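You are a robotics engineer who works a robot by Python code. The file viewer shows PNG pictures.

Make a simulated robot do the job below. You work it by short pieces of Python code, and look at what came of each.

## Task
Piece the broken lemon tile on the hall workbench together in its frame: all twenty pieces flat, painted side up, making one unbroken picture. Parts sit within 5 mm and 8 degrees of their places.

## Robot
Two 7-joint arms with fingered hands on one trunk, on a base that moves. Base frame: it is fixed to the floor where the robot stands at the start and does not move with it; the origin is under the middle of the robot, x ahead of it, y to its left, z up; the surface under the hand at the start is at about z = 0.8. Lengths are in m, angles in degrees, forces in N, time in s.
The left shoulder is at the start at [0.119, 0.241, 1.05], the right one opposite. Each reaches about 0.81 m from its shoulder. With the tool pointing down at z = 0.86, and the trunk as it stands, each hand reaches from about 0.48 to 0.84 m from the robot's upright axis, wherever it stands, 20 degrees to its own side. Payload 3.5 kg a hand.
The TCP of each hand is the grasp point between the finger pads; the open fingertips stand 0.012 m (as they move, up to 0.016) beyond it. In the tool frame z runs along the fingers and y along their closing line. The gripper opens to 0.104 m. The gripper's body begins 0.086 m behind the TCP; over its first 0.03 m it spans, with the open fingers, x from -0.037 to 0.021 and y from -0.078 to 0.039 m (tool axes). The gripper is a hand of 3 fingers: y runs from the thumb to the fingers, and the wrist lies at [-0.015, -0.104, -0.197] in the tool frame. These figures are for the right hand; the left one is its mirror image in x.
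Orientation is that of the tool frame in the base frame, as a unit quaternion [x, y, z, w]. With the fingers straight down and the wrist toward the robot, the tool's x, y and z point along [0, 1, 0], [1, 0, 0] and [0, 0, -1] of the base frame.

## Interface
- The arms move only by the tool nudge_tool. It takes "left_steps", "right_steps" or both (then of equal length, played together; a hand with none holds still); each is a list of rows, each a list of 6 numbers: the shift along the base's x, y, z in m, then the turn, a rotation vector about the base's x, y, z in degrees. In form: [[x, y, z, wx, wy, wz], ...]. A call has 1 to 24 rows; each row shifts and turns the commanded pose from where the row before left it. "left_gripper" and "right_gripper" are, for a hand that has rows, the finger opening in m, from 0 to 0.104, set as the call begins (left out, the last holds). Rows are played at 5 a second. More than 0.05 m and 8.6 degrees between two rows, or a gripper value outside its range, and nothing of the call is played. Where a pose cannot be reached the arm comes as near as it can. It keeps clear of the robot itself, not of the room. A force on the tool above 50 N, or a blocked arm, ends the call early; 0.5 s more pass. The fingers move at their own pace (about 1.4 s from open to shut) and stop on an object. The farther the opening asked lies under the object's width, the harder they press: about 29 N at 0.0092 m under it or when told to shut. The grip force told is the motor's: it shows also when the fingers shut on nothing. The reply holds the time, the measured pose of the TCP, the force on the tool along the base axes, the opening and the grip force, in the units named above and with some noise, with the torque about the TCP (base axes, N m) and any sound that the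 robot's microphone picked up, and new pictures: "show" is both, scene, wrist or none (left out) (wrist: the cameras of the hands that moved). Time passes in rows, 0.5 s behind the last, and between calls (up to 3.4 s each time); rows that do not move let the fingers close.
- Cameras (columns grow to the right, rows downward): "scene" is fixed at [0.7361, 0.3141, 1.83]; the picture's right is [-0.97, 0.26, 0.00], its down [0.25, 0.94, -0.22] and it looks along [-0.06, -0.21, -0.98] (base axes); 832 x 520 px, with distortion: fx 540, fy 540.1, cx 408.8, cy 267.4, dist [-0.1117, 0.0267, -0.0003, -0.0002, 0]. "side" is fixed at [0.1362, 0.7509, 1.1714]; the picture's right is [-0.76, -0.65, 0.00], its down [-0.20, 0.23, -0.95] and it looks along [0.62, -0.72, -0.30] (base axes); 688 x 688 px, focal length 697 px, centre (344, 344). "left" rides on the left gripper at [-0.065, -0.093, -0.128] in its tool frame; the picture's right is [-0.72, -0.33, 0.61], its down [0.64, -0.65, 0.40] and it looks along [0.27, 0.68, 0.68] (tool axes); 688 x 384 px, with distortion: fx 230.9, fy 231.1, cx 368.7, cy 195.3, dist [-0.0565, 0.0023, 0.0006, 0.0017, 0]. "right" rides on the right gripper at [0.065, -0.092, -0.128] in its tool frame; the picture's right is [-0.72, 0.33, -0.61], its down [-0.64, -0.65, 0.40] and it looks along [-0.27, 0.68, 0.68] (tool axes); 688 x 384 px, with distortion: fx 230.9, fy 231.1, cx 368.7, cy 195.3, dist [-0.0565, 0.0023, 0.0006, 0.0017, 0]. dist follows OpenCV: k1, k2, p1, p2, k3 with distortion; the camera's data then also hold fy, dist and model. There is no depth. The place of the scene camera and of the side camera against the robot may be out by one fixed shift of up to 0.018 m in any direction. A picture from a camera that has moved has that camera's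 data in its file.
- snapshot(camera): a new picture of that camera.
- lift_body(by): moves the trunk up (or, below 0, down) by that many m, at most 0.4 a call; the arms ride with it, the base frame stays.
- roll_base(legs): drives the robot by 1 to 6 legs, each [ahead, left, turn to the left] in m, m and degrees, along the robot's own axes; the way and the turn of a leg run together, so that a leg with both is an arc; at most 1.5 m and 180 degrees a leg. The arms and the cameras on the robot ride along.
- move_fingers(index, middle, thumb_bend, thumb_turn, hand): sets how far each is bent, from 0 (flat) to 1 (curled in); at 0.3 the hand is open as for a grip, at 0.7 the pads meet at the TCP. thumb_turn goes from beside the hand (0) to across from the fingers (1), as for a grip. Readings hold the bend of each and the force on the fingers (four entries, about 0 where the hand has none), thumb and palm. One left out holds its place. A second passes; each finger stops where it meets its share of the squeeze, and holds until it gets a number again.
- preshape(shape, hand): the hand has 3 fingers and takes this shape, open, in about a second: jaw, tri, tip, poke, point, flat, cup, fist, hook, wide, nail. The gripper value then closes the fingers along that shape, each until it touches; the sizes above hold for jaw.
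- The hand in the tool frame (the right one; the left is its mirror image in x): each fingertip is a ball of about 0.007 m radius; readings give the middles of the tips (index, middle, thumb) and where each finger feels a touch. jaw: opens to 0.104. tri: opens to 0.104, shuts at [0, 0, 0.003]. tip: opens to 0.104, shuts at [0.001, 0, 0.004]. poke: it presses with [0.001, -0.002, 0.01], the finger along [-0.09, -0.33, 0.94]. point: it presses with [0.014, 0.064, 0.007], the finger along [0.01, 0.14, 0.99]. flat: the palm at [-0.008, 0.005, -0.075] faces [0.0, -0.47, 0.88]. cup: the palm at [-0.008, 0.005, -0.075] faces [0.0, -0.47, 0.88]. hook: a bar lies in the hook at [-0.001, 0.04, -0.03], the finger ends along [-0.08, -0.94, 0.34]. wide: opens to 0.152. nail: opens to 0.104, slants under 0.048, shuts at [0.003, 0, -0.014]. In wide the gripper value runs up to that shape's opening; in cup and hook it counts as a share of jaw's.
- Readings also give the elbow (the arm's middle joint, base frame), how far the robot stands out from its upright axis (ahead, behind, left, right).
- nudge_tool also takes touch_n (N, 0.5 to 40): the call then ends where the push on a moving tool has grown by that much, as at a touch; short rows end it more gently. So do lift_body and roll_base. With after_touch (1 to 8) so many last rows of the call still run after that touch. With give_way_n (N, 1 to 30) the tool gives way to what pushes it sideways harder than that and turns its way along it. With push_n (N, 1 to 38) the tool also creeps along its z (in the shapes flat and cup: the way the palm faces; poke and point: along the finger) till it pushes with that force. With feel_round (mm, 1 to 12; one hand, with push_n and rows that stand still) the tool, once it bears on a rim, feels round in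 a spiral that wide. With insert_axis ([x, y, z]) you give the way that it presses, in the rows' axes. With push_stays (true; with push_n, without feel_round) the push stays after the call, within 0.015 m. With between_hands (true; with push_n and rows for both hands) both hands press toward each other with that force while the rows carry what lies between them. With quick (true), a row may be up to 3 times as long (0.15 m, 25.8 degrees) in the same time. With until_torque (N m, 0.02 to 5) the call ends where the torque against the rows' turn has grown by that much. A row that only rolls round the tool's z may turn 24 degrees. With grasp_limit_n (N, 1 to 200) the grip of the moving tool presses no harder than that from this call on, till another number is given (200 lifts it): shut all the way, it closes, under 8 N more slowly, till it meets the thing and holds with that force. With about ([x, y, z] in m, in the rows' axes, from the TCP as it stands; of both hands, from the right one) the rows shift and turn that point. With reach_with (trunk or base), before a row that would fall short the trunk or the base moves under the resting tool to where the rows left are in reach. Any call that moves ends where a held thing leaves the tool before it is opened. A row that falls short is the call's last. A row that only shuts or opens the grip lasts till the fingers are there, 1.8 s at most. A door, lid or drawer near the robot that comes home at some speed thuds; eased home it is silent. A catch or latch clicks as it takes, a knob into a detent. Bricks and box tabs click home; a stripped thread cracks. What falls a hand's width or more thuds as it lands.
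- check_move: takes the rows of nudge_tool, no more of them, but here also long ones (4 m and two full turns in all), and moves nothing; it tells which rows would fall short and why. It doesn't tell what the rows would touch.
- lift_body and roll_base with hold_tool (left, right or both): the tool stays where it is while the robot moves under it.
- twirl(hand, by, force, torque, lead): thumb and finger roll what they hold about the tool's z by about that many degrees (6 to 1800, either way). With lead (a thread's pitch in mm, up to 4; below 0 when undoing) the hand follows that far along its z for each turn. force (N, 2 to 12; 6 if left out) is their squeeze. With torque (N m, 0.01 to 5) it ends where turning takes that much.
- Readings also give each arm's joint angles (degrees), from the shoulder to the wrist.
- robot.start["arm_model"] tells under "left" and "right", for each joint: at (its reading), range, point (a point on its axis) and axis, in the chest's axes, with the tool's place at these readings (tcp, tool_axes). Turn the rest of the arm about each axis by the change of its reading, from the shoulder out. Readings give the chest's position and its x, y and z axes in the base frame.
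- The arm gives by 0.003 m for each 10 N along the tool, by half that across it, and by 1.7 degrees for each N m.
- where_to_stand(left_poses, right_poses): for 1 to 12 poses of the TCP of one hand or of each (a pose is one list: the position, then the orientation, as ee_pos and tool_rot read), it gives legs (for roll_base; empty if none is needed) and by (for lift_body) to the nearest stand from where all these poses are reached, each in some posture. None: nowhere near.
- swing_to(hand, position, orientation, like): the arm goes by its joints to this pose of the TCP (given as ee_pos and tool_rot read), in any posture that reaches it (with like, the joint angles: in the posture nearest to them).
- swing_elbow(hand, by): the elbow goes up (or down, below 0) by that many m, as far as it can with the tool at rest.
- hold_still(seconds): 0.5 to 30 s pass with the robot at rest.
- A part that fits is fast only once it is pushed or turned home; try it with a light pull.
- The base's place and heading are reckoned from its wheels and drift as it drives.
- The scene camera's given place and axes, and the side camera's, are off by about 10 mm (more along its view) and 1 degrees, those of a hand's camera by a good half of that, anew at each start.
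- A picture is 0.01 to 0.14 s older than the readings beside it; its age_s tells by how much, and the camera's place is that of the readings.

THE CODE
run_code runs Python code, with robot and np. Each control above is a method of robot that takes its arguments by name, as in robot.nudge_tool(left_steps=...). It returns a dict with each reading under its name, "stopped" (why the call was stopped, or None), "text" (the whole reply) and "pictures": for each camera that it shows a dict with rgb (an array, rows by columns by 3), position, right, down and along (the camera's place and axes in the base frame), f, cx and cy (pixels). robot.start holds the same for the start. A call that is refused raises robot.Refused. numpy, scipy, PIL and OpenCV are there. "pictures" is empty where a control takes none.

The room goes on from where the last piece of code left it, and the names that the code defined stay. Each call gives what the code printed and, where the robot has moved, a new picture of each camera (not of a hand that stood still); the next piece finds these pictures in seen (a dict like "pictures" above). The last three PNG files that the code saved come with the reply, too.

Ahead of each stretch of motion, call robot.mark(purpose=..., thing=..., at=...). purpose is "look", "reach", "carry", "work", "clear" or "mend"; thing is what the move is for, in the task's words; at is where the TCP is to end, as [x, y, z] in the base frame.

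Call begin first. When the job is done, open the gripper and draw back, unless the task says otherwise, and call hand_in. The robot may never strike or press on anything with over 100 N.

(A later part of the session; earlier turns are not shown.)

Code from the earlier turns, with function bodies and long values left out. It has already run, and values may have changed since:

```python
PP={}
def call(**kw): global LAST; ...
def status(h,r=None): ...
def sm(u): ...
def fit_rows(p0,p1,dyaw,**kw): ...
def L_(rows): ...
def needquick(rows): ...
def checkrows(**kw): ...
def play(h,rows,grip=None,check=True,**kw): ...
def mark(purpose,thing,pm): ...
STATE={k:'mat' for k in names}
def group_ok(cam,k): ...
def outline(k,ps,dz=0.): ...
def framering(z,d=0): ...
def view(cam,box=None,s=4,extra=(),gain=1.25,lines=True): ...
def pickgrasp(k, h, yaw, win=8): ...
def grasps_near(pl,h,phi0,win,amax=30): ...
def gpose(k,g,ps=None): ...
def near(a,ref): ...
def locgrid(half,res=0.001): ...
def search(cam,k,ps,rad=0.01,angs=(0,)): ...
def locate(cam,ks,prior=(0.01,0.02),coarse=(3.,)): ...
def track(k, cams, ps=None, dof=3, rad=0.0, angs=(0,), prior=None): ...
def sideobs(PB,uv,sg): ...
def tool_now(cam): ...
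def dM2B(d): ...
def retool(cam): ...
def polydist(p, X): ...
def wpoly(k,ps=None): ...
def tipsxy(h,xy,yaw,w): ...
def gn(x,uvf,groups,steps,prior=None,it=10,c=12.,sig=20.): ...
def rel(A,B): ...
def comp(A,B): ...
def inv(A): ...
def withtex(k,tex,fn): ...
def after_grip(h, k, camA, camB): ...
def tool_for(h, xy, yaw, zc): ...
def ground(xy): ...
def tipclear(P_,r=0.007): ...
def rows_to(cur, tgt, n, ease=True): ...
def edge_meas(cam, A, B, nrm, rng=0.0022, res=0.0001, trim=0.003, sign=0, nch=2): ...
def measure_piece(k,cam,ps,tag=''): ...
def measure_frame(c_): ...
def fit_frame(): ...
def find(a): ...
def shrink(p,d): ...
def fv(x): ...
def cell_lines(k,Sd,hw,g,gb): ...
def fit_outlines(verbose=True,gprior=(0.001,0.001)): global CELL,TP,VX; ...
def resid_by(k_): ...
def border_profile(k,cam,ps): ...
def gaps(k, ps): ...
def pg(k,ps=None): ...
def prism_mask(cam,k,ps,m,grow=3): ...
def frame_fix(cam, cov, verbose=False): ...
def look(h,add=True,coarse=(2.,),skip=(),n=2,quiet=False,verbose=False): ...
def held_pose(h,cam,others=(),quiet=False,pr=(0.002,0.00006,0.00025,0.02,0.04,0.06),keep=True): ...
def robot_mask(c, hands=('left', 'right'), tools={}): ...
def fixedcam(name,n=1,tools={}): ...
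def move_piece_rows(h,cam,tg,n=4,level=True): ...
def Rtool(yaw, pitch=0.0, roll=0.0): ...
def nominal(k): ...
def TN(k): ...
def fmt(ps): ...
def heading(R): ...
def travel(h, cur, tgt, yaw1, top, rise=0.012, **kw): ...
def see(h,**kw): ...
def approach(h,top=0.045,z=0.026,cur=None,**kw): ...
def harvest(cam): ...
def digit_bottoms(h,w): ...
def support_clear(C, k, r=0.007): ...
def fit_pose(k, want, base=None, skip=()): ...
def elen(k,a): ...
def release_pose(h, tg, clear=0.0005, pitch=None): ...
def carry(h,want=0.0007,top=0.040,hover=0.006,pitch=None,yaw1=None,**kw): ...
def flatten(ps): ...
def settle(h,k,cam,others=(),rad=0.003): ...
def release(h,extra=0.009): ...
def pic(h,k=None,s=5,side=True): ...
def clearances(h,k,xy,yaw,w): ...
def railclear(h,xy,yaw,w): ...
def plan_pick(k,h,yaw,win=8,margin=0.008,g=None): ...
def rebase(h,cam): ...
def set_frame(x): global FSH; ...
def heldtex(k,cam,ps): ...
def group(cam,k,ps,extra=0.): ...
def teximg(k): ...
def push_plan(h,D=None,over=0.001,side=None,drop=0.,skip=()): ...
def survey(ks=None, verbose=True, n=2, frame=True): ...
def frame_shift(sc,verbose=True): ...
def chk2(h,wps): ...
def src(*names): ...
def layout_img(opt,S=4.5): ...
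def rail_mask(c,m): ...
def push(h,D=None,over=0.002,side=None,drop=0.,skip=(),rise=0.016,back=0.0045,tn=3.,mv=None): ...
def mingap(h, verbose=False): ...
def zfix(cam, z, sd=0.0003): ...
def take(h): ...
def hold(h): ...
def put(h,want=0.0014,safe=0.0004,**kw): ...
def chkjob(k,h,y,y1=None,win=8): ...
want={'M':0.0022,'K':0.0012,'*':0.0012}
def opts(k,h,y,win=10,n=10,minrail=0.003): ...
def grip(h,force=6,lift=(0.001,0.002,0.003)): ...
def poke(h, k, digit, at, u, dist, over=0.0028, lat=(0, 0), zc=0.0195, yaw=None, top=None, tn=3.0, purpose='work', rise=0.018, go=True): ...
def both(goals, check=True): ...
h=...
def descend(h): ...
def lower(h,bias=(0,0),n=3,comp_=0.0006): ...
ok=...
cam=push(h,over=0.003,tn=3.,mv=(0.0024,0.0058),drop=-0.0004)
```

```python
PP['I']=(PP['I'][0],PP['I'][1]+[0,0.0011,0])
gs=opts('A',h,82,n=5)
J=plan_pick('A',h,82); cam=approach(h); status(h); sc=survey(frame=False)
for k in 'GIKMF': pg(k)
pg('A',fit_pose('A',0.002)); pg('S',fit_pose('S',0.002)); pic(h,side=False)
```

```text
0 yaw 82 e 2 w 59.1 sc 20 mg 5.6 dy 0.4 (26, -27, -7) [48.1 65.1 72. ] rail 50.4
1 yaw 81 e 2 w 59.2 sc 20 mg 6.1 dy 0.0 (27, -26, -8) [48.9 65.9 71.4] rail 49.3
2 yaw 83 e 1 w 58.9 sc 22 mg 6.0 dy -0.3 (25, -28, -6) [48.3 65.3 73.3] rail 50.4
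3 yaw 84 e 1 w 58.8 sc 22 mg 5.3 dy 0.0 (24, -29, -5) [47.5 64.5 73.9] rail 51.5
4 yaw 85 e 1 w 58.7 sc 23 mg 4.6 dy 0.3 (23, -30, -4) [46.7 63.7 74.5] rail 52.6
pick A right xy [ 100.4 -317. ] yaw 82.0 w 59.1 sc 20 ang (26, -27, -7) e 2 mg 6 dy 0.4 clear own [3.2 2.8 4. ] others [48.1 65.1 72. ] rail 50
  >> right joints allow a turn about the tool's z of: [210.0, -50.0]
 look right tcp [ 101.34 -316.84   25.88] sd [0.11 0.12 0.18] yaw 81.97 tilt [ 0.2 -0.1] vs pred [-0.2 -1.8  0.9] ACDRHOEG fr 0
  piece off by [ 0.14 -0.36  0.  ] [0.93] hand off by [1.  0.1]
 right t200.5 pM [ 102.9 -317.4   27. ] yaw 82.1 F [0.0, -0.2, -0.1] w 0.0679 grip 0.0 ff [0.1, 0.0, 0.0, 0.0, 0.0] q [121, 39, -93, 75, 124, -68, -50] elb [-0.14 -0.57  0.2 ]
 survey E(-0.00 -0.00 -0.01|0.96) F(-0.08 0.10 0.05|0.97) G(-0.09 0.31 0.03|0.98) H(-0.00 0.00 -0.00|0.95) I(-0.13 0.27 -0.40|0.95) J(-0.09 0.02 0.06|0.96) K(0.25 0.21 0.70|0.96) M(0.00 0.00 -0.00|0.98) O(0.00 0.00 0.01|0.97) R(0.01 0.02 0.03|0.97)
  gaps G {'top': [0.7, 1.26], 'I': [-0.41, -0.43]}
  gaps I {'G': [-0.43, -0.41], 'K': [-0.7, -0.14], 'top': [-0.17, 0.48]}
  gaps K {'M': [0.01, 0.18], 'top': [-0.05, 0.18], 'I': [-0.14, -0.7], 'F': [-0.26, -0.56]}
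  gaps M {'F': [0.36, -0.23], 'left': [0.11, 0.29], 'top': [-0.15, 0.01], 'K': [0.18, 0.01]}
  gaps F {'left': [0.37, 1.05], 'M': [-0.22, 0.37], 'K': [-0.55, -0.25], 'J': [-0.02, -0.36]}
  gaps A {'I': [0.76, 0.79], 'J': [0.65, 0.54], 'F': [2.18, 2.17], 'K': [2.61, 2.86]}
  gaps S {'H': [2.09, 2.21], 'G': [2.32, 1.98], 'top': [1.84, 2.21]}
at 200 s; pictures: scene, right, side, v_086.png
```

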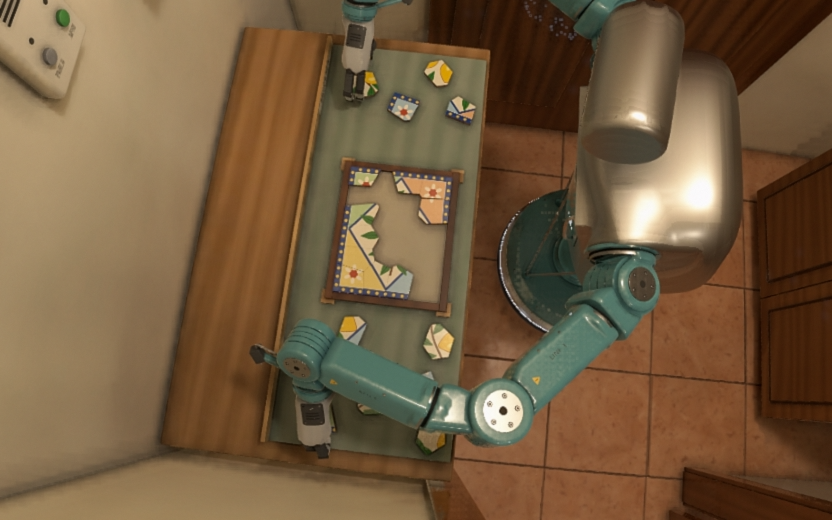

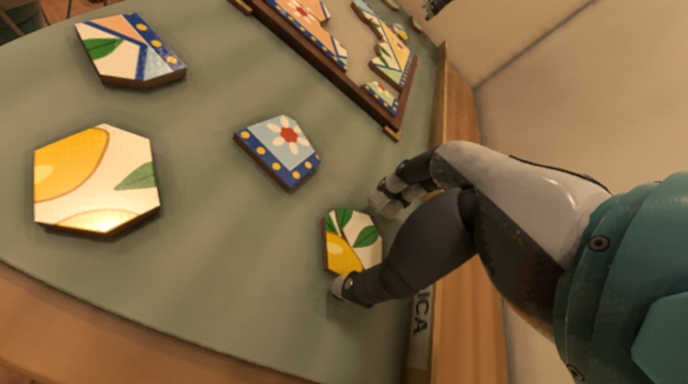

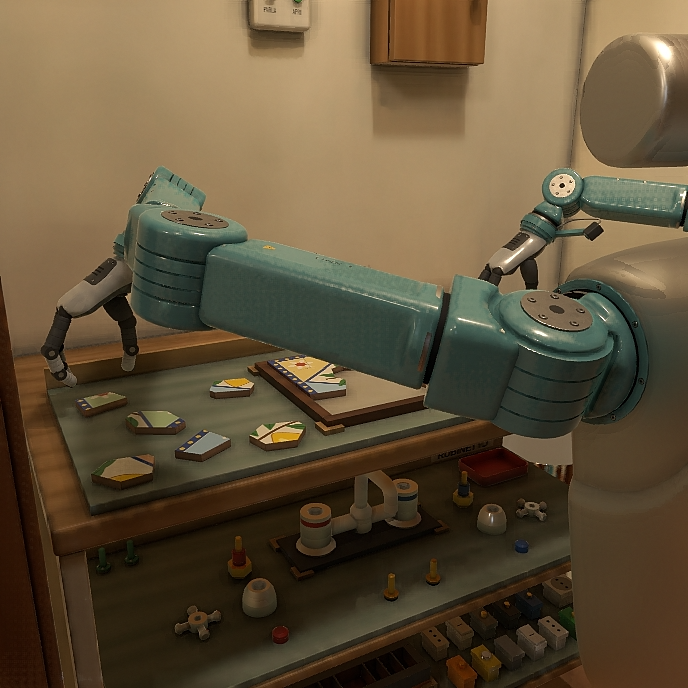

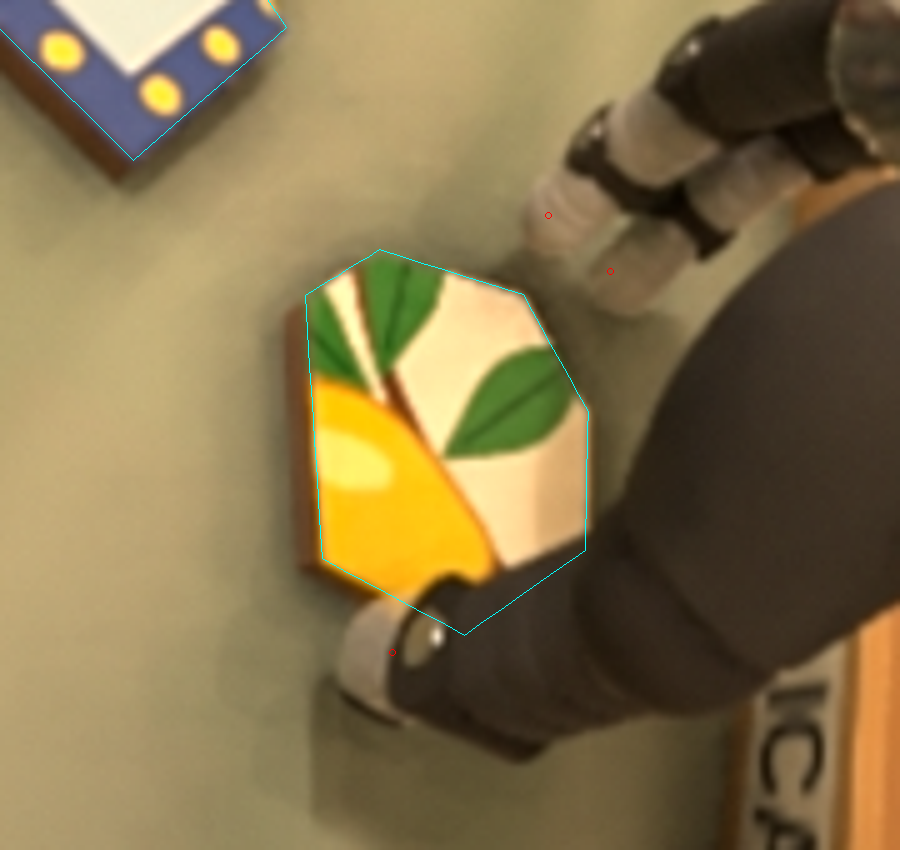

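```python
want={'I':0.0016,'J':0.0016,'F':0.0038,'K':0.0044}; pg('A',fit_pose('A',want))
ok=take(h)
if ok: ok=put(h,want={**want,'*':0.002},yaw1=46,hover=0.0075)
pic(h,side=False); status(h)
if ok: push_plan(h,over=0.003)
```

```text
Traceback (most recent call last):
  File "code120", line 1, in <module>
    want={'I':0.0016,'J':0.0016,'F':0.0038,'K':0.0044}; pg('A',fit_pose('A',want))
                                                               ~~~~~~~~^^^^^^^^^^
KeyError: '*'
at 200 s; pictures: none, as the robot has not moved
```

```python
want={'I':0.0016,'J':0.0016,'F':0.0038,'K':0.0044,'*':0.002}; pg('A',fit_pose('A',want))
ok=take(h)
if ok: ok=put(h,want=want,yaw1=46,hover=0.0075)
pic(h,side=False); status(h)
if ok: push_plan(h,over=0.003)
```

```text
gaps A {'I': [1.46, 1.44], 'J': [1.41, 1.26], 'F': [3.93, 3.86], 'K': [4.32, 4.53]}
  >> right joints allow a turn about the tool's z of: [210.0, -60.0] / a touch in row 10; it went on from row 11
 look right tcp [  99.69 -316.72   10.34] sd [0.09 0.12 0.16] yaw 82.03 tilt [-0.3 -0. ] vs pred [-0.3 -1.4 -0.5] BACDRHOG fr 0
  down: off [-0.7  0.3] ff [0.0, 0.6, 0.0, 0.0, 0.0] touch [None, [-0.0101, 0.0408, 0.012], None]
  >> right joints allow a turn about the tool's z of: [210.0, -60.0]
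  grip w 53.9 ff [3.9, 1.8, 0.0, 0.0, 5.5] touch [[0.0043, 0.0282, 0.0033], [-0.0082, 0.0289, 0.004], [-0.0002, -0.0303, 0.0027]]
 look right tcp [  99.59 -317.27   15.87] sd [0.12 0.13 0.25] yaw 82.09 tilt [-0.4 -0.1] vs pred [ 0.1 -0.5  0.5] BCDRHG fr 0
 held A xyz [ 102.83 -318.02   14.43] yaw 35.93 tilt [ 1. -0.] slip [-0.7  -1.08  0.09] [0.01 0.92 0.66] ncc [0.99]
  piece in tool [-3.3 -0.3  1.4]
  hold ok tilt 0.7
  gaps A {'I': [1.46, 1.44], 'J': [1.41, 1.26], 'F': [3.93, 3.86], 'K': [4.32, 4.53]}
  release at xyz [ 3.11 34.63 25.59] yaw -0.53 tilt [-3.2 -3.3] pitch 4.6 digit clearance [0.5 0.7 4.4] end yaw 46
  >> right joints allow a turn about the tool's z of: [50.0, -80.0]
  w 53.4 ff [3.8, 1.9, 0.0, 0.1, 5.4] touch [[0.0044, 0.0289, 0.0042], [-0.0086, 0.0274, 0.004], [-0.0009, -0.0308, 0.0032]]
 look right tcp [ 1.87 39.92 34.64] sd [0.14 0.13 0.2 ] yaw 45.88 tilt [4. 3.] vs pred [ 0.8 -0.2 -0.2] JFNMLPQ fr 8
 held A xyz [ 4.27 37.36 33.27] yaw -0.74 tilt [-3.3 -3.4] slip [-0.16  0.   -0.02] [0.23 0.16 0.46] ncc [0.97]
  gaps A {'I': [1.32, 1.4], 'J': [-0.86, -0.94], 'F': [0.55, 0.59], 'K': [1.97, 2.26]}
  >> right joints allow a turn about the tool's z of: [50.0, -80.0]
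 look right tcp [ 0.13 36.51 27.92] sd [0.14 0.13 0.19] yaw 46.02 tilt [3.6 2.6] vs pred [ 0.3  1.2 -0.7] JFNMLPQ fr 8
  lower cmd [-1.16 -2.46 -7.64] got [-1.75 -3.41 -6.72] err [-0.33 -0.4   0.92] F [-0.7, 0.4, -1.0] ff [3.9, 1.8, 0.0, 0.0, 5.4]
 held A xyz [ 2.48 33.98 26.58] yaw -0.54 tilt [-3.  -3.2] slip [-0.11  0.   -0.04] [0.05 0.24 0.4 ] ncc [0.97]
  gaps A {'I': [1.65, 1.64], 'J': [1.6, 1.46], 'F': [4.41, 4.35], 'K': [4.8, 5.0]}
  open edges {'I': np.float64(1.64), 'J': np.float64(1.46), 'F': np.float64(4.35), 'K': np.float64(4.8)}
  >> right joints allow a turn about the tool's z of: [50.0, -80.0]
 look right tcp [ 0.59 36.44 27.31] sd [0.14 0.13 0.19] yaw 45.99 tilt [3.6 2.5] vs pred [ 0.3  1.2 -0.7] JFNMLPQ fr 8
  lies A xyz [ 2.25 34.51 17.1 ] yaw -2.66 tilt [0. 0.] ncc [0.9] | free xyz [ 2.13 34.47 17.09] yaw -2.33 tilt [ 0.5 -0.7] [0.9]
  gaps A {'I': [1.81, 2.75], 'J': [0.8, 1.32], 'F': [3.73, 4.84], 'K': [4.69, 5.82]}
  drift [-0.48  0.26  0.  ] ff [0.0, 0.0, 0.0, 0.0, 0.1]
 right t210.5 pM [-0.1 34.  28.4] yaw 45.9 F [0.0, 0.3, 1.1] w 0.0620 grip 0.1 ff [0.0, 0.0, 0.0, 0.0, 0.1] q [128, -5, -96, 87, 72, -56, 56] elb [-0.1  -0.34  0.24]
  push with thumb gap to it [3.8] tip z [26.3 25.6 21.6] need [4.17 3.18] move [6.8 4.8]
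at 211 s; pictures: scene, right, side, v_087.png
```

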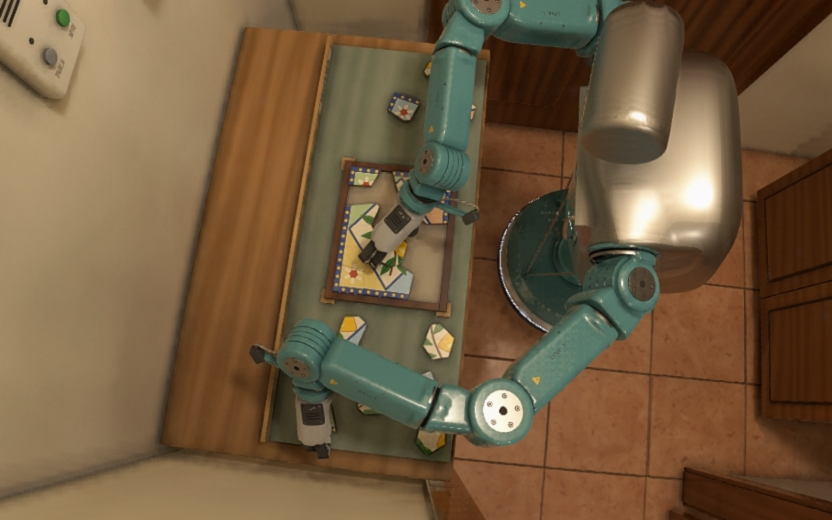

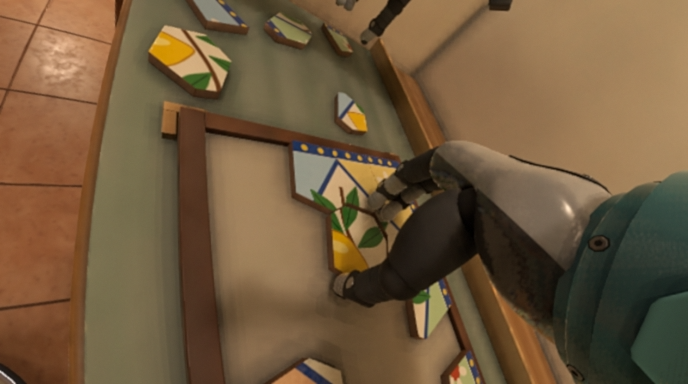

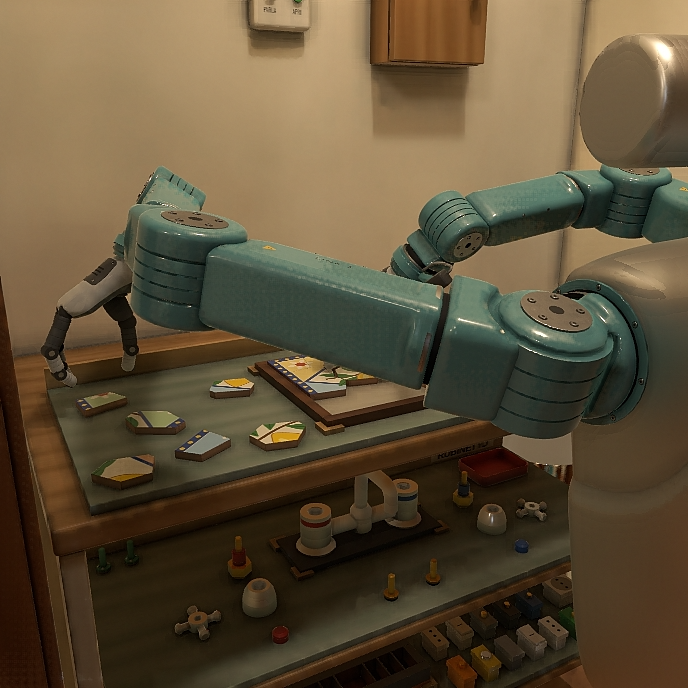

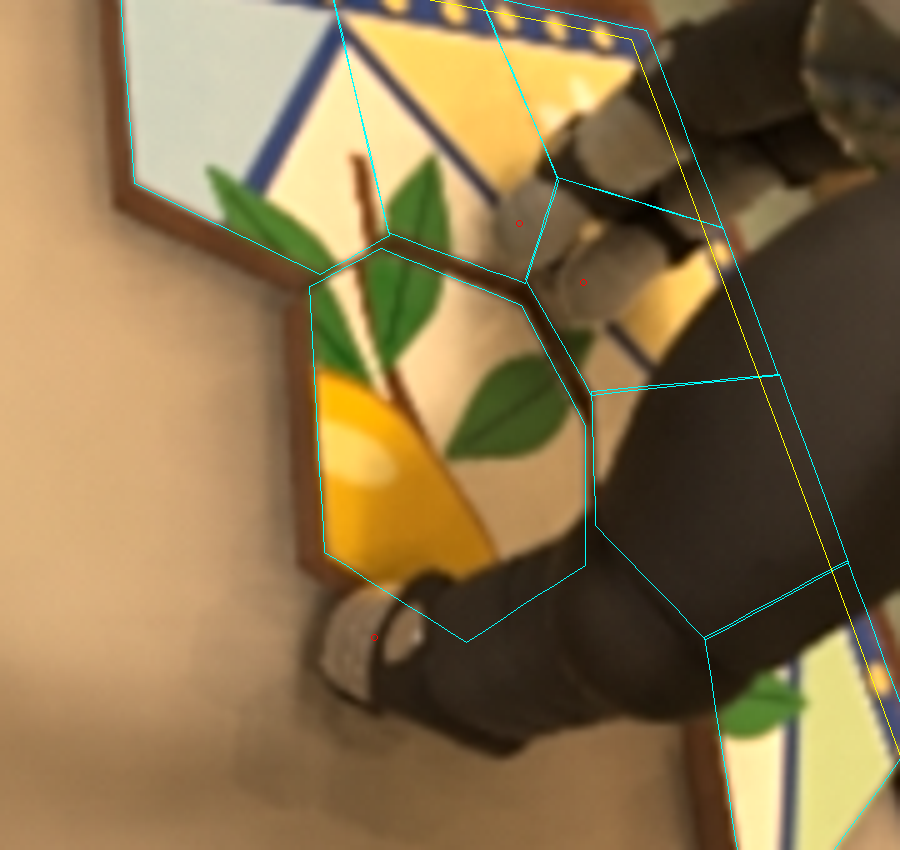

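```python
cam=push(h,over=0.003,tn=3.,mv=(0.0066,0.0049),drop=-0.0002); STATE['A']='set'; status(h); pic(h,side=False); chkjob('C','right',-106,84)
```

```text
push with thumb gap to it [4.] tip z [26.3 25.6 21.6] need [4.17 3.18] move [6.8 4.8]
  >> right joints allow a turn about the tool's z of: [50.0, -80.0]
 look right tcp [ 5.79 41.53 43.21] sd [0.14 0.12 0.2 ] yaw 45.98 tilt [3.6 2.5] vs pred [ 1.2  0.6 -0.5] JFNMLPQ fr 8
  lies A xyz [ 6.16 37.46 17.1 ] yaw -2.10 tilt [0. 0.] ncc [0.91] | free xyz [ 6.1  37.44 17.08] yaw -1.84 tilt [ 0.1 -0.8] [0.91]
  gaps A {'I': [-0.49, 0.19], 'J': [-0.3, 0.04], 'F': [-0.19, 0.61], 'K': [0.18, 1.06]}
  ff [0.0, 0.0, 0.1, 0.0, 0.0]
 right t213.3 pM [ 5.7 39.8 42.3] yaw 45.9 F [-0.1, 0.1, 0.2] w 0.0616 grip 0.1 ff [0.0, 0.0, 0.1, 0.0, 0.0] q [126, -5, -91, 84, 72, -60, 52] elb [-0.1  -0.34  0.23]
pick C right xy [  15.2 -274.6] yaw -106.0 w 48.7 sc 14 ang (1, 1, 13) e 1 mg 15 dy 0.4 clear own [3.6 3.2 3.9] others [45.7 37.2 89.2] rail 144
   -> 89 every row is in reach
at 213 s; pictures: scene, right, side, v_088.png
```

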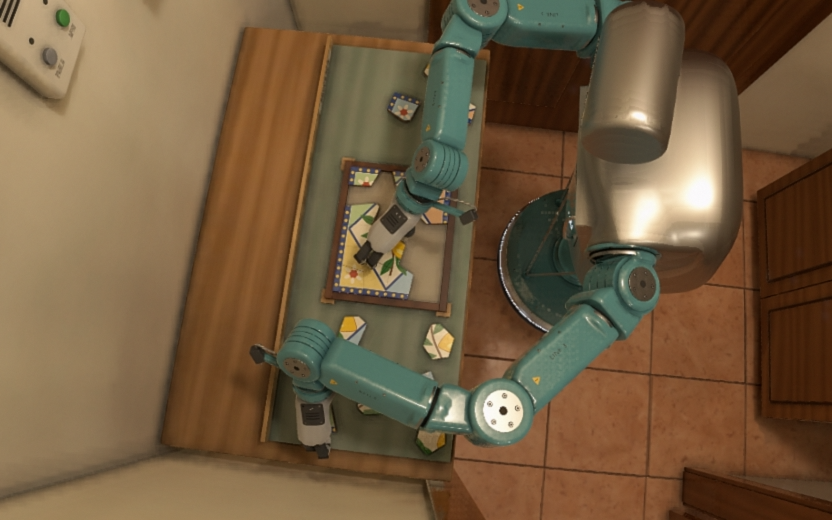

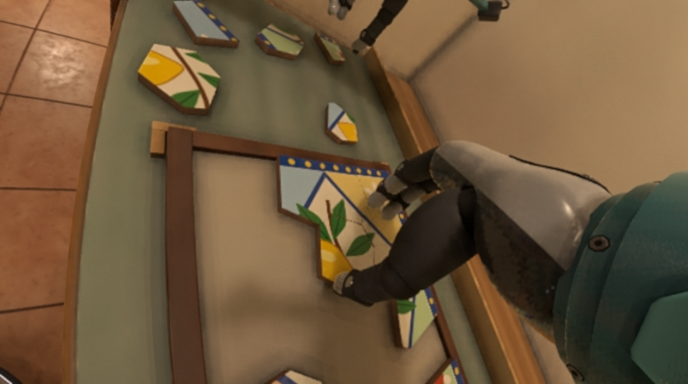

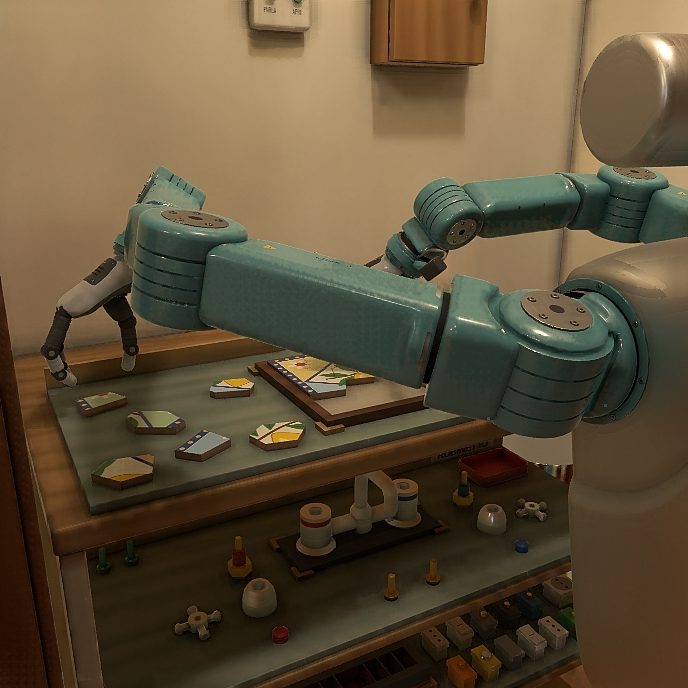

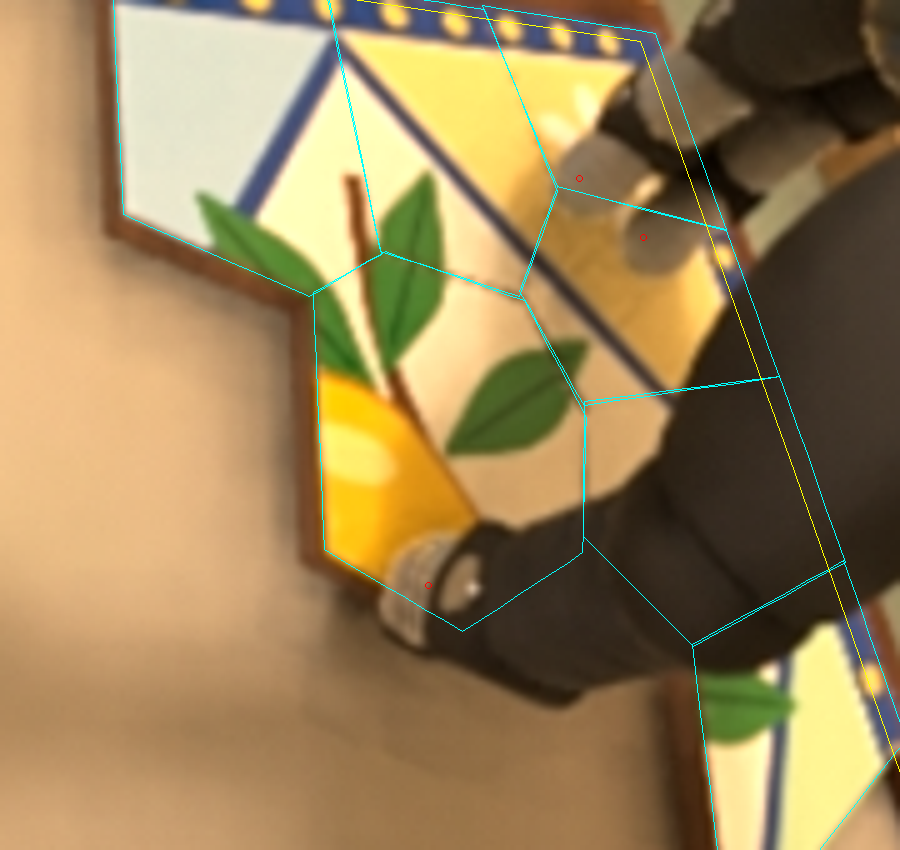

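```python
J=plan_pick('C',h,-106); cam=approach(h); status(h); sc=survey(frame=False)
for k in 'AJ': pg(k)
pg('C',fit_pose('C',0.002)); pic(h,side=False)
```

```text
pick C right xy [  15.2 -274.6] yaw -106.0 w 48.7 sc 14 ang (1, 1, 13) e 1 mg 15 dy 0.4 clear own [3.6 3.2 3.9] others [45.7 37.2 89.2] rail 144
  >> right joints allow a turn about the tool's z of: [20.0, -330.0]
 look right tcp [  17.5  -278.14   24.37] sd [0.52 0.53 0.89] yaw -105.77 tilt [-0.1 -0.2] vs pred [ 1.4 -1.6  0.2] C fr 0
  piece off by [-0.04  0.13  0.  ] [0.87] hand off by [ 2.3 -3.5]
 right t217.7 pM [  16.  -277.6   26.1] yaw -105.8 F [-0.6, -0.1, -0.4] w 0.0564 grip 0.1 ff [0.0, 0.0, 0.1, 0.1, 0.0] q [141, 5, -120, 81, 117, -107, 167] elb [-0.12 -0.4   0.3 ]
 survey A(-0.03 -0.02 0.25|0.98) E(-0.00 0.00 0.01|0.96) F(-0.00 -0.00 0.01|0.97) G(-0.00 -0.00 0.01|0.98) H(0.01 0.00 -0.04|0.95) I(-0.00 -0.00 -0.00|0.95) J(-0.04 0.14 -0.01|0.96) K(0.00 0.00 -0.01|0.96) M(0.00 -0.00 -0.00|0.98) O(-0.00 -0.00 -0.01|0.97) R(0.02 -0.01 0.07|0.97)
  gaps A {'I': [-0.43, 0.14], 'J': [-0.11, 0.15], 'F': [-0.09, 0.57], 'K': [0.27, 1.04]}
  gaps J {'left': [-0.16, 0.82], 'F': [-0.33, 0.03], 'A': [0.14, -0.12]}
  gaps C {'bottom': [1.25, 1.57], 'left': [1.71, 2.14], 'J': [1.78, 1.03]}
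at 218 s; pictures: scene, right, side, v_089.png
```

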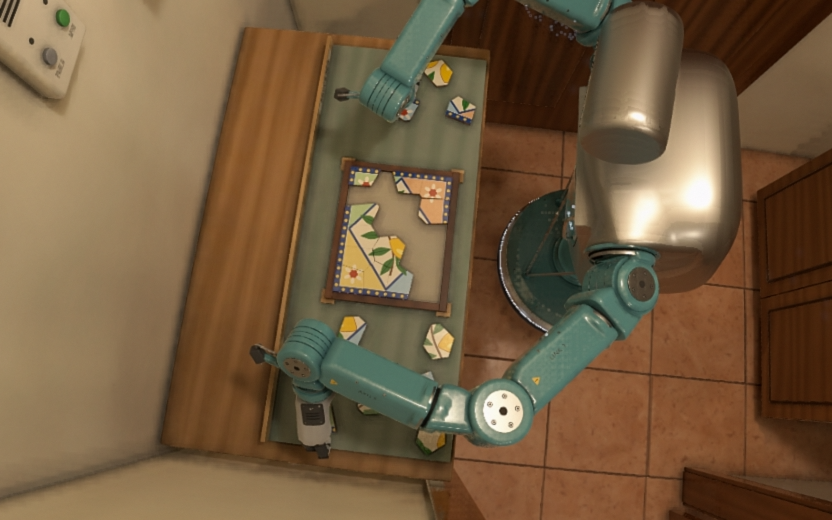

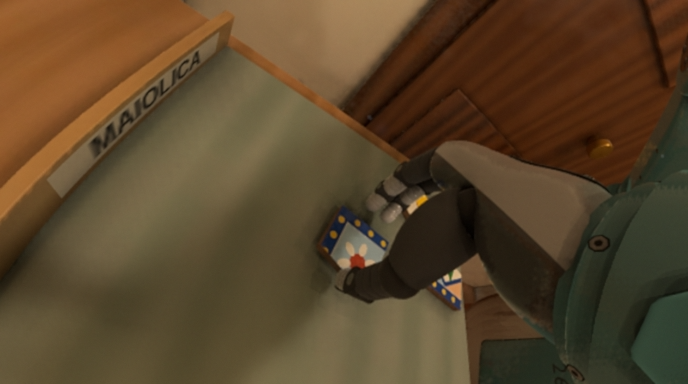

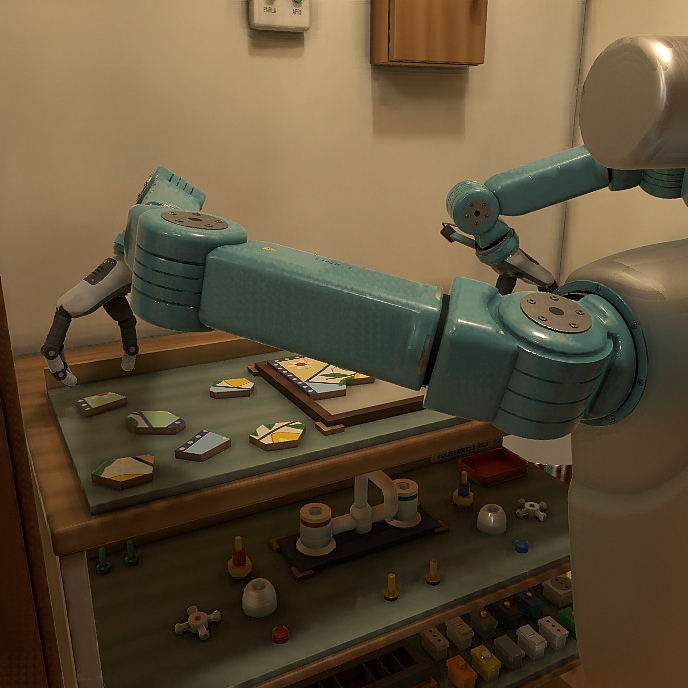

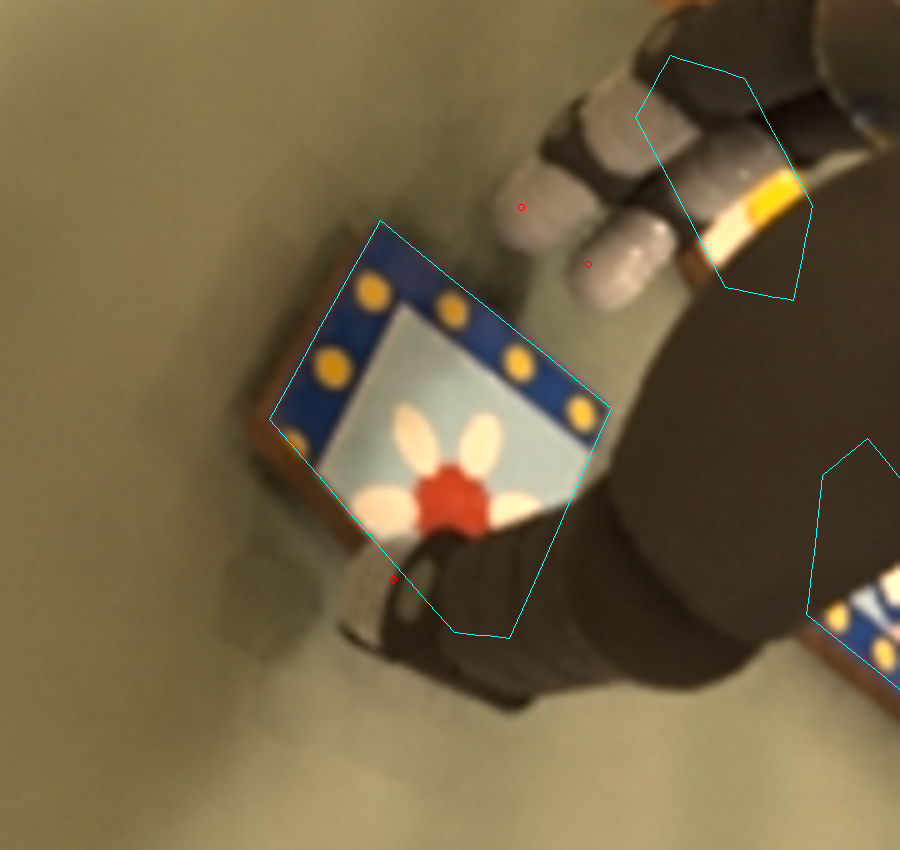

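```python
ok=take(h)
if ok: ok=put(h,want={'left':0.0016,'*':0.0015},yaw1=89,hover=0.0075,safe=0.0005)
pic(h,side=False); status(h)
if ok: push_plan(h,over=0.003)
```

```text
>> right joints allow a turn about the tool's z of: [20.0, -340.0] / a touch in row 10; it went on from row 11
 look right tcp [  14.88 -272.67    9.92] sd [0.5  0.56 0.85] yaw -105.67 tilt [ 0.4 -0.1] vs pred [ 3.6 -1.7 -0.7] C fr 0
  down: off [-0.3  2. ] ff [0.0, 0.3, 0.0, 0.0, 0.1] touch None
  z fixed [  14.96 -272.58   10.08]
  >> right joints allow a turn about the tool's z of: [20.0, -330.0]
  grip w 45.4 ff [3.2, 2.3, 0.0, 0.0, 5.4] touch [[0.0059, 0.0242, 0.0035], [-0.0111, 0.0242, 0.0044], [-0.0014, -0.0262, 0.0031]]
 look right tcp [  11.05 -273.07   15.25] sd [1.24 1.25 1.22] yaw -105.76 tilt [ 0.4 -0.1] vs pred [0. 0. 0.]  fr 0
 held C xyz [  10.21 -272.05   14.  ] yaw 165.70 tilt [ 1.3 -0.3] slip [-0.32 -2.84  0.18] [ 0.03 -1.28 -1.13] ncc [0.99]
  piece in tool [-1.1 -0.8  1.3]
  hold ok tilt 1.7
  gaps C {'bottom': [1.27, 1.59], 'left': [1.38, 1.8], 'J': [1.81, 1.05]}
  release at xyz [-70.24 100.4   23.42] yaw -1.11 tilt [-0.  -1.1] pitch 1.1 digit clearance [1.  0.5 4.6] end yaw 89
  >> right joints allow a turn about the tool's z of: [50.0, -20.0]
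  w 43.8 ff [3.5, 1.7, 0.0, 0.0, 5.2] touch [[0.0052, 0.0239, 0.0039], [-0.0109, 0.0235, 0.0043], [-0.0013, -0.0264, 0.0036]]
 look right tcp [-68.17 104.45  33.6 ] sd [0.13 0.15 0.18] yaw 87.03 tilt [-1.5  1. ] vs pred [ 1.4  0.8 -0.4] ANKMP fr 4
 held C xyz [-66.87 103.63  32.08] yaw -2.00 tilt [ 0.5 -1.8] slip [-0.29 -0.02  0.23] [-0.84  0.77  0.47] ncc [0.99]
  gaps C {'bottom': [4.33, 5.3], 'left': [-2.44, -1.12], 'J': [-1.5, -1.5]}
  >> right joints allow a turn about the tool's z of: [60.0, -20.0]
 look right tcp [-71.79 100.71  24.12] sd [0.15 0.14 0.18] yaw 87.98 tilt [-0.9  1. ] vs pred [ 0.3 -0.5 -0.6] ANKMP fr 2
  lower cmd [-2.98 -2.97 -8.96] got [-3.62 -3.73 -9.48] err [-0.22 -0.34 -0.52] F [0.3, 0.6, -0.1] ff [3.4, 1.6, 0.0, 0.0, 5.1]
 held C xyz [-70.46  99.92  22.61] yaw -1.09 tilt [-0.  -1.8] slip [-0.29 -0.02  0.23] [-0.76  0.77  0.51] ncc [0.99]
  gaps C {'bottom': [1.06, 1.36], 'left': [1.72, 2.13], 'J': [1.99, 1.21]}
  open edges {'bottom': np.float64(1.06), 'left': np.float64(1.72), 'J': 9.0}
  >> right joints allow a turn about the tool's z of: [60.0, -20.0]
 look right tcp [-71.88 100.73  24.45] sd [0.14 0.15 0.18] yaw 87.99 tilt [-0.9  1. ] vs pred [ 0.4 -0.4 -0.7] ANKMP fr 3
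  lies C xyz [-69.11  99.21  17.1 ] yaw -0.54 tilt [0. 0.] ncc [0.86] | free xyz [-69.18  99.09  17.07] yaw -0.31 tilt [ 0.9 -0.4] [0.86]
  gaps C {'bottom': [2.57, 2.47], 'left': [2.86, 2.72], 'J': [0.82, -0.43]}
  drift [ 1.35 -0.86  0.  ] ff [0.0, 0.0, 0.0, 0.0, 0.0]
 right t230.4 pM [-71.3  99.9  26.2] yaw 87.8 F [-0.7, 0.7, 0.0] w 0.0538 grip 0.0 ff [0.0, 0.0, 0.0, 0.0, 0.0] q [119, -15, -87, 70, 99, -55, -2] elb [-0.11 -0.29  0.2 ]
  push with thumb gap to it [4.3] tip z [21.6 20.6 20.8] need [-1.05  2.6 ] move [-1.6  5.6]
at 230 s; pictures: scene, right, side, v_090.png
```

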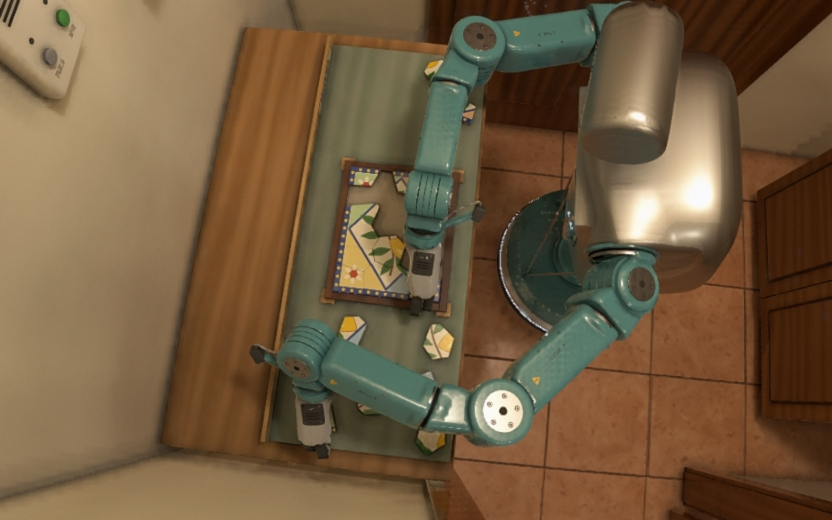

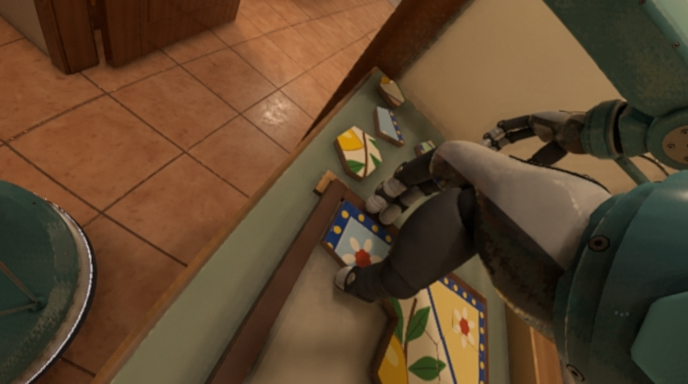

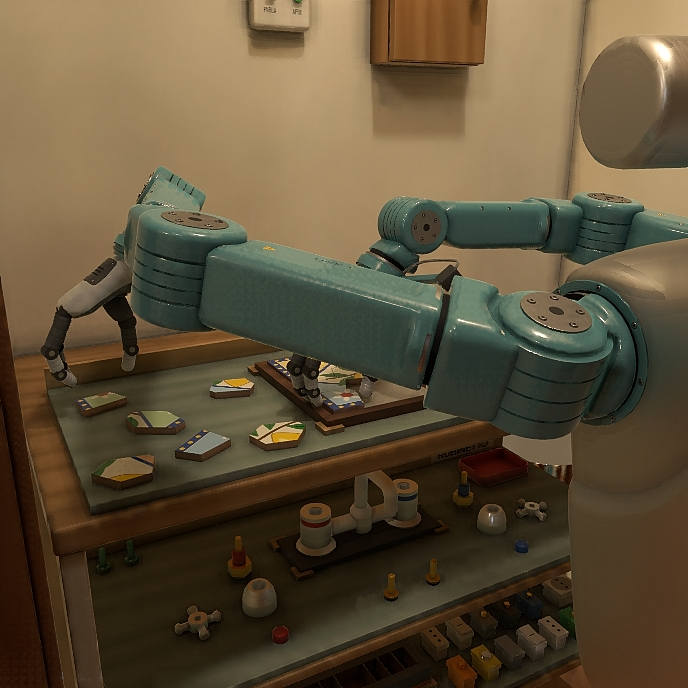

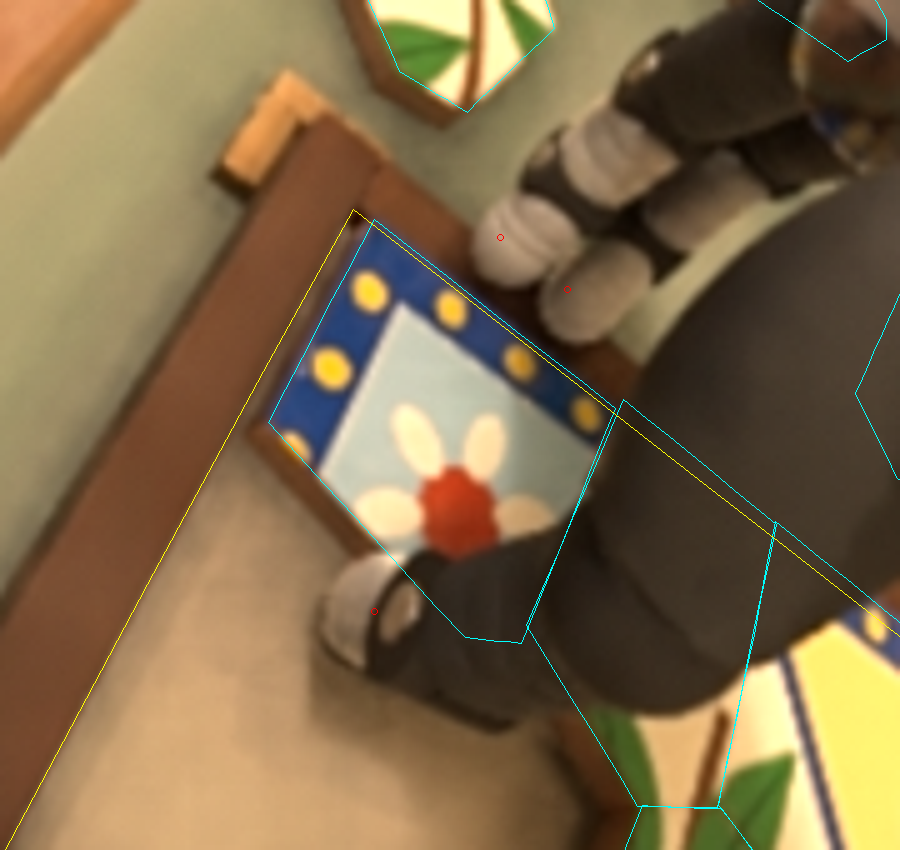

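```python
cam=push(h,over=0.003,tn=3.,mv=(-0.0016,0.0056),drop=-0.0002); STATE['C']='set'; status(h); pic(h,side=False)
for a in [('D','right',-12,94),('D','right',0,105),('D','right',73,178),('D','right',-114,-8),('D','right',168,-86)]:
    try: chkjob(*a)
    except Exception as e: print(a,e)
gs=opts('D',h,-12,win=14,n=8)
```

```text
push with thumb gap to it [4.5] tip z [21.6 20.6 20.8] need [-1.05  2.6 ] move [-1.6  5.6]
  >> right joints allow a turn about the tool's z of: [50.0, -20.0]
 look right tcp [-73.37 107.42  39.46] sd [0.15 0.13 0.18] yaw 87.96 tilt [-1.  1.] vs pred [ 0.5  0.5 -0. ] ANKMPT fr 2
  lies C xyz [-69.44 102.23  17.1 ] yaw -0.76 tilt [0. 0.] ncc [0.87] | free xyz [-69.46 102.19  17.1 ] yaw -0.71 tilt [0.4 0. ] [0.87]
  gaps C {'bottom': [2.18, 2.24], 'left': [-0.27, -0.19], 'J': [1.41, 0.35]}
  ff [0.0, 0.0, 0.0, 0.0, 0.0]
 right t233.2 pM [-72.2 105.5  39.9] yaw 87.8 F [0.1, -0.7, 0.6] w 0.0538 grip 0.1 ff [0.0, 0.0, 0.0, 0.0, 0.0] q [120, -17, -85, 67, 100, -57, -3] elb [-0.11 -0.28  0.21]
pick D right xy [-104.3 -275.4] yaw -12.0 w 54.0 sc 6 ang (1, 1, -3) e 6 mg 6 dy 0.3 clear own [3.5 3.3 4. ] others [45.8 30.6 91.7] rail 223
   -> 93 right hand would fall short: row 2, 3, 4, 5 (row 2: joint 4 at its end (1 is at the shoulder); short by 0.02 m and 5.0 degrees; another posture of the arm reaches the last pose; with reach_with the robot looks for a place from which the rows are in reach)
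pick D right xy [-104.7 -277.3] yaw -8.0 w 53.8 sc 11 ang (-3, -3, 1) e 4 mg 6 dy -0.9 clear own [2.9 3.9 4. ] others [47.1 31.3 89. ] rail 224
   -> 97 right hand would fall short: row 2, 3, 4, 5 (row 2: joint 4 at its end (1 is at the shoulder); short by 0.032 m and 8.0 degrees; another posture of the arm reaches the last pose; with reach_with the robot looks for a place from which the rows are in reach)
pick D right xy [-106.7 -281.8] yaw 73.0 w 45.1 sc 12 ang (2, 2, 11) e 1 mg 15 dy 0.5 clear own [3.7 3.1 3.9] others [85.9 77.8 42.5] rail 250
   -> 178 right hand would fall short: row 6, 7 (row 6: joint 2 at its end (1 is at the shoulder); short by 0.016 m and 6.0 degrees; no clear posture reaches the last pose from here; it does with the base 0.1 m ahead and 0.0 to the left; it does with the tool turned by 
pick D right xy [-104.7 -281.9] yaw -119.0 w 45.9 sc 14 ang (1, 1, -14) e 1 mg 10 dy 0.3 clear own [3.6 3.2 3.9] others [42.3 59.2 79.4] rail 255
   -> -14 right hand would fall short: row 4, 6 (row 4: joint 1, 7 at its end (1 is at the shoulder); short by 0.015 m and 8.0 degrees; another posture of the arm reaches the last pose; with reach_with the robot looks for a place from which the rows are in reach)
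pick D right xy [-105.5 -282.2] yaw 170.0 w 53.7 sc 1 ang (1, 1, 1) e 1 mg 9 dy 0.3 clear own [3.5 3.3 4. ] others [83.6 92.7 36.8] rail 235
   -> -85 right hand would fall short: row 7, 8 (row 7: joint 2, 6 at its end (1 is at the shoulder); short by 0.038 m and 33.0 degrees; no clear posture reaches the last pose from here; it does with the base 0.0 m ahead and 0.1 to the left; it does with the tool turned
0 yaw -12 e 6 w 54.0 sc 6 mg 6.0 dy 0.3 (1, 1, -3) [45.8 30.6 91.7] rail 223.4
1 yaw -11 e 6 w 53.9 sc 6 mg 6.6 dy -0.0 (0, 0, -2) [46.6 31.2 91.3] rail 223.5
2 yaw -12 e 7 w 54.0 sc 6 mg 7.0 dy 0.3 (1, 1, -3) [46.8 31.5 92.3] rail 223.2
3 yaw -10 e 5 w 53.9 sc 6 mg 6.2 dy -0.3 (-1, -1, -1) [46.4 31.  90.3] rail 223.7
4 yaw -11 e 5 w 53.9 sc 6 mg 5.6 dy -0.0 (0, 0, -2) [45.7 30.4 90.7] rail 223.7
5 yaw -11 e 7 w 54.0 sc 7 mg 7.1 dy -0.0 (0, 0, -2) [47.5 32.1 91.9] rail 223.3
6 yaw -12 e 8 w 54.1 sc 7 mg 6.7 dy 0.3 (1, 1, -3) [47.7 32.4 92.9] rail 223.0
7 yaw -10 e 6 w 53.9 sc 7 mg 7.2 dy -0.3 (-1, -1, -1) [47.4 31.9 90.9] rail 223.5
at 233 s; pictures: scene, right, side, v_091.png
```

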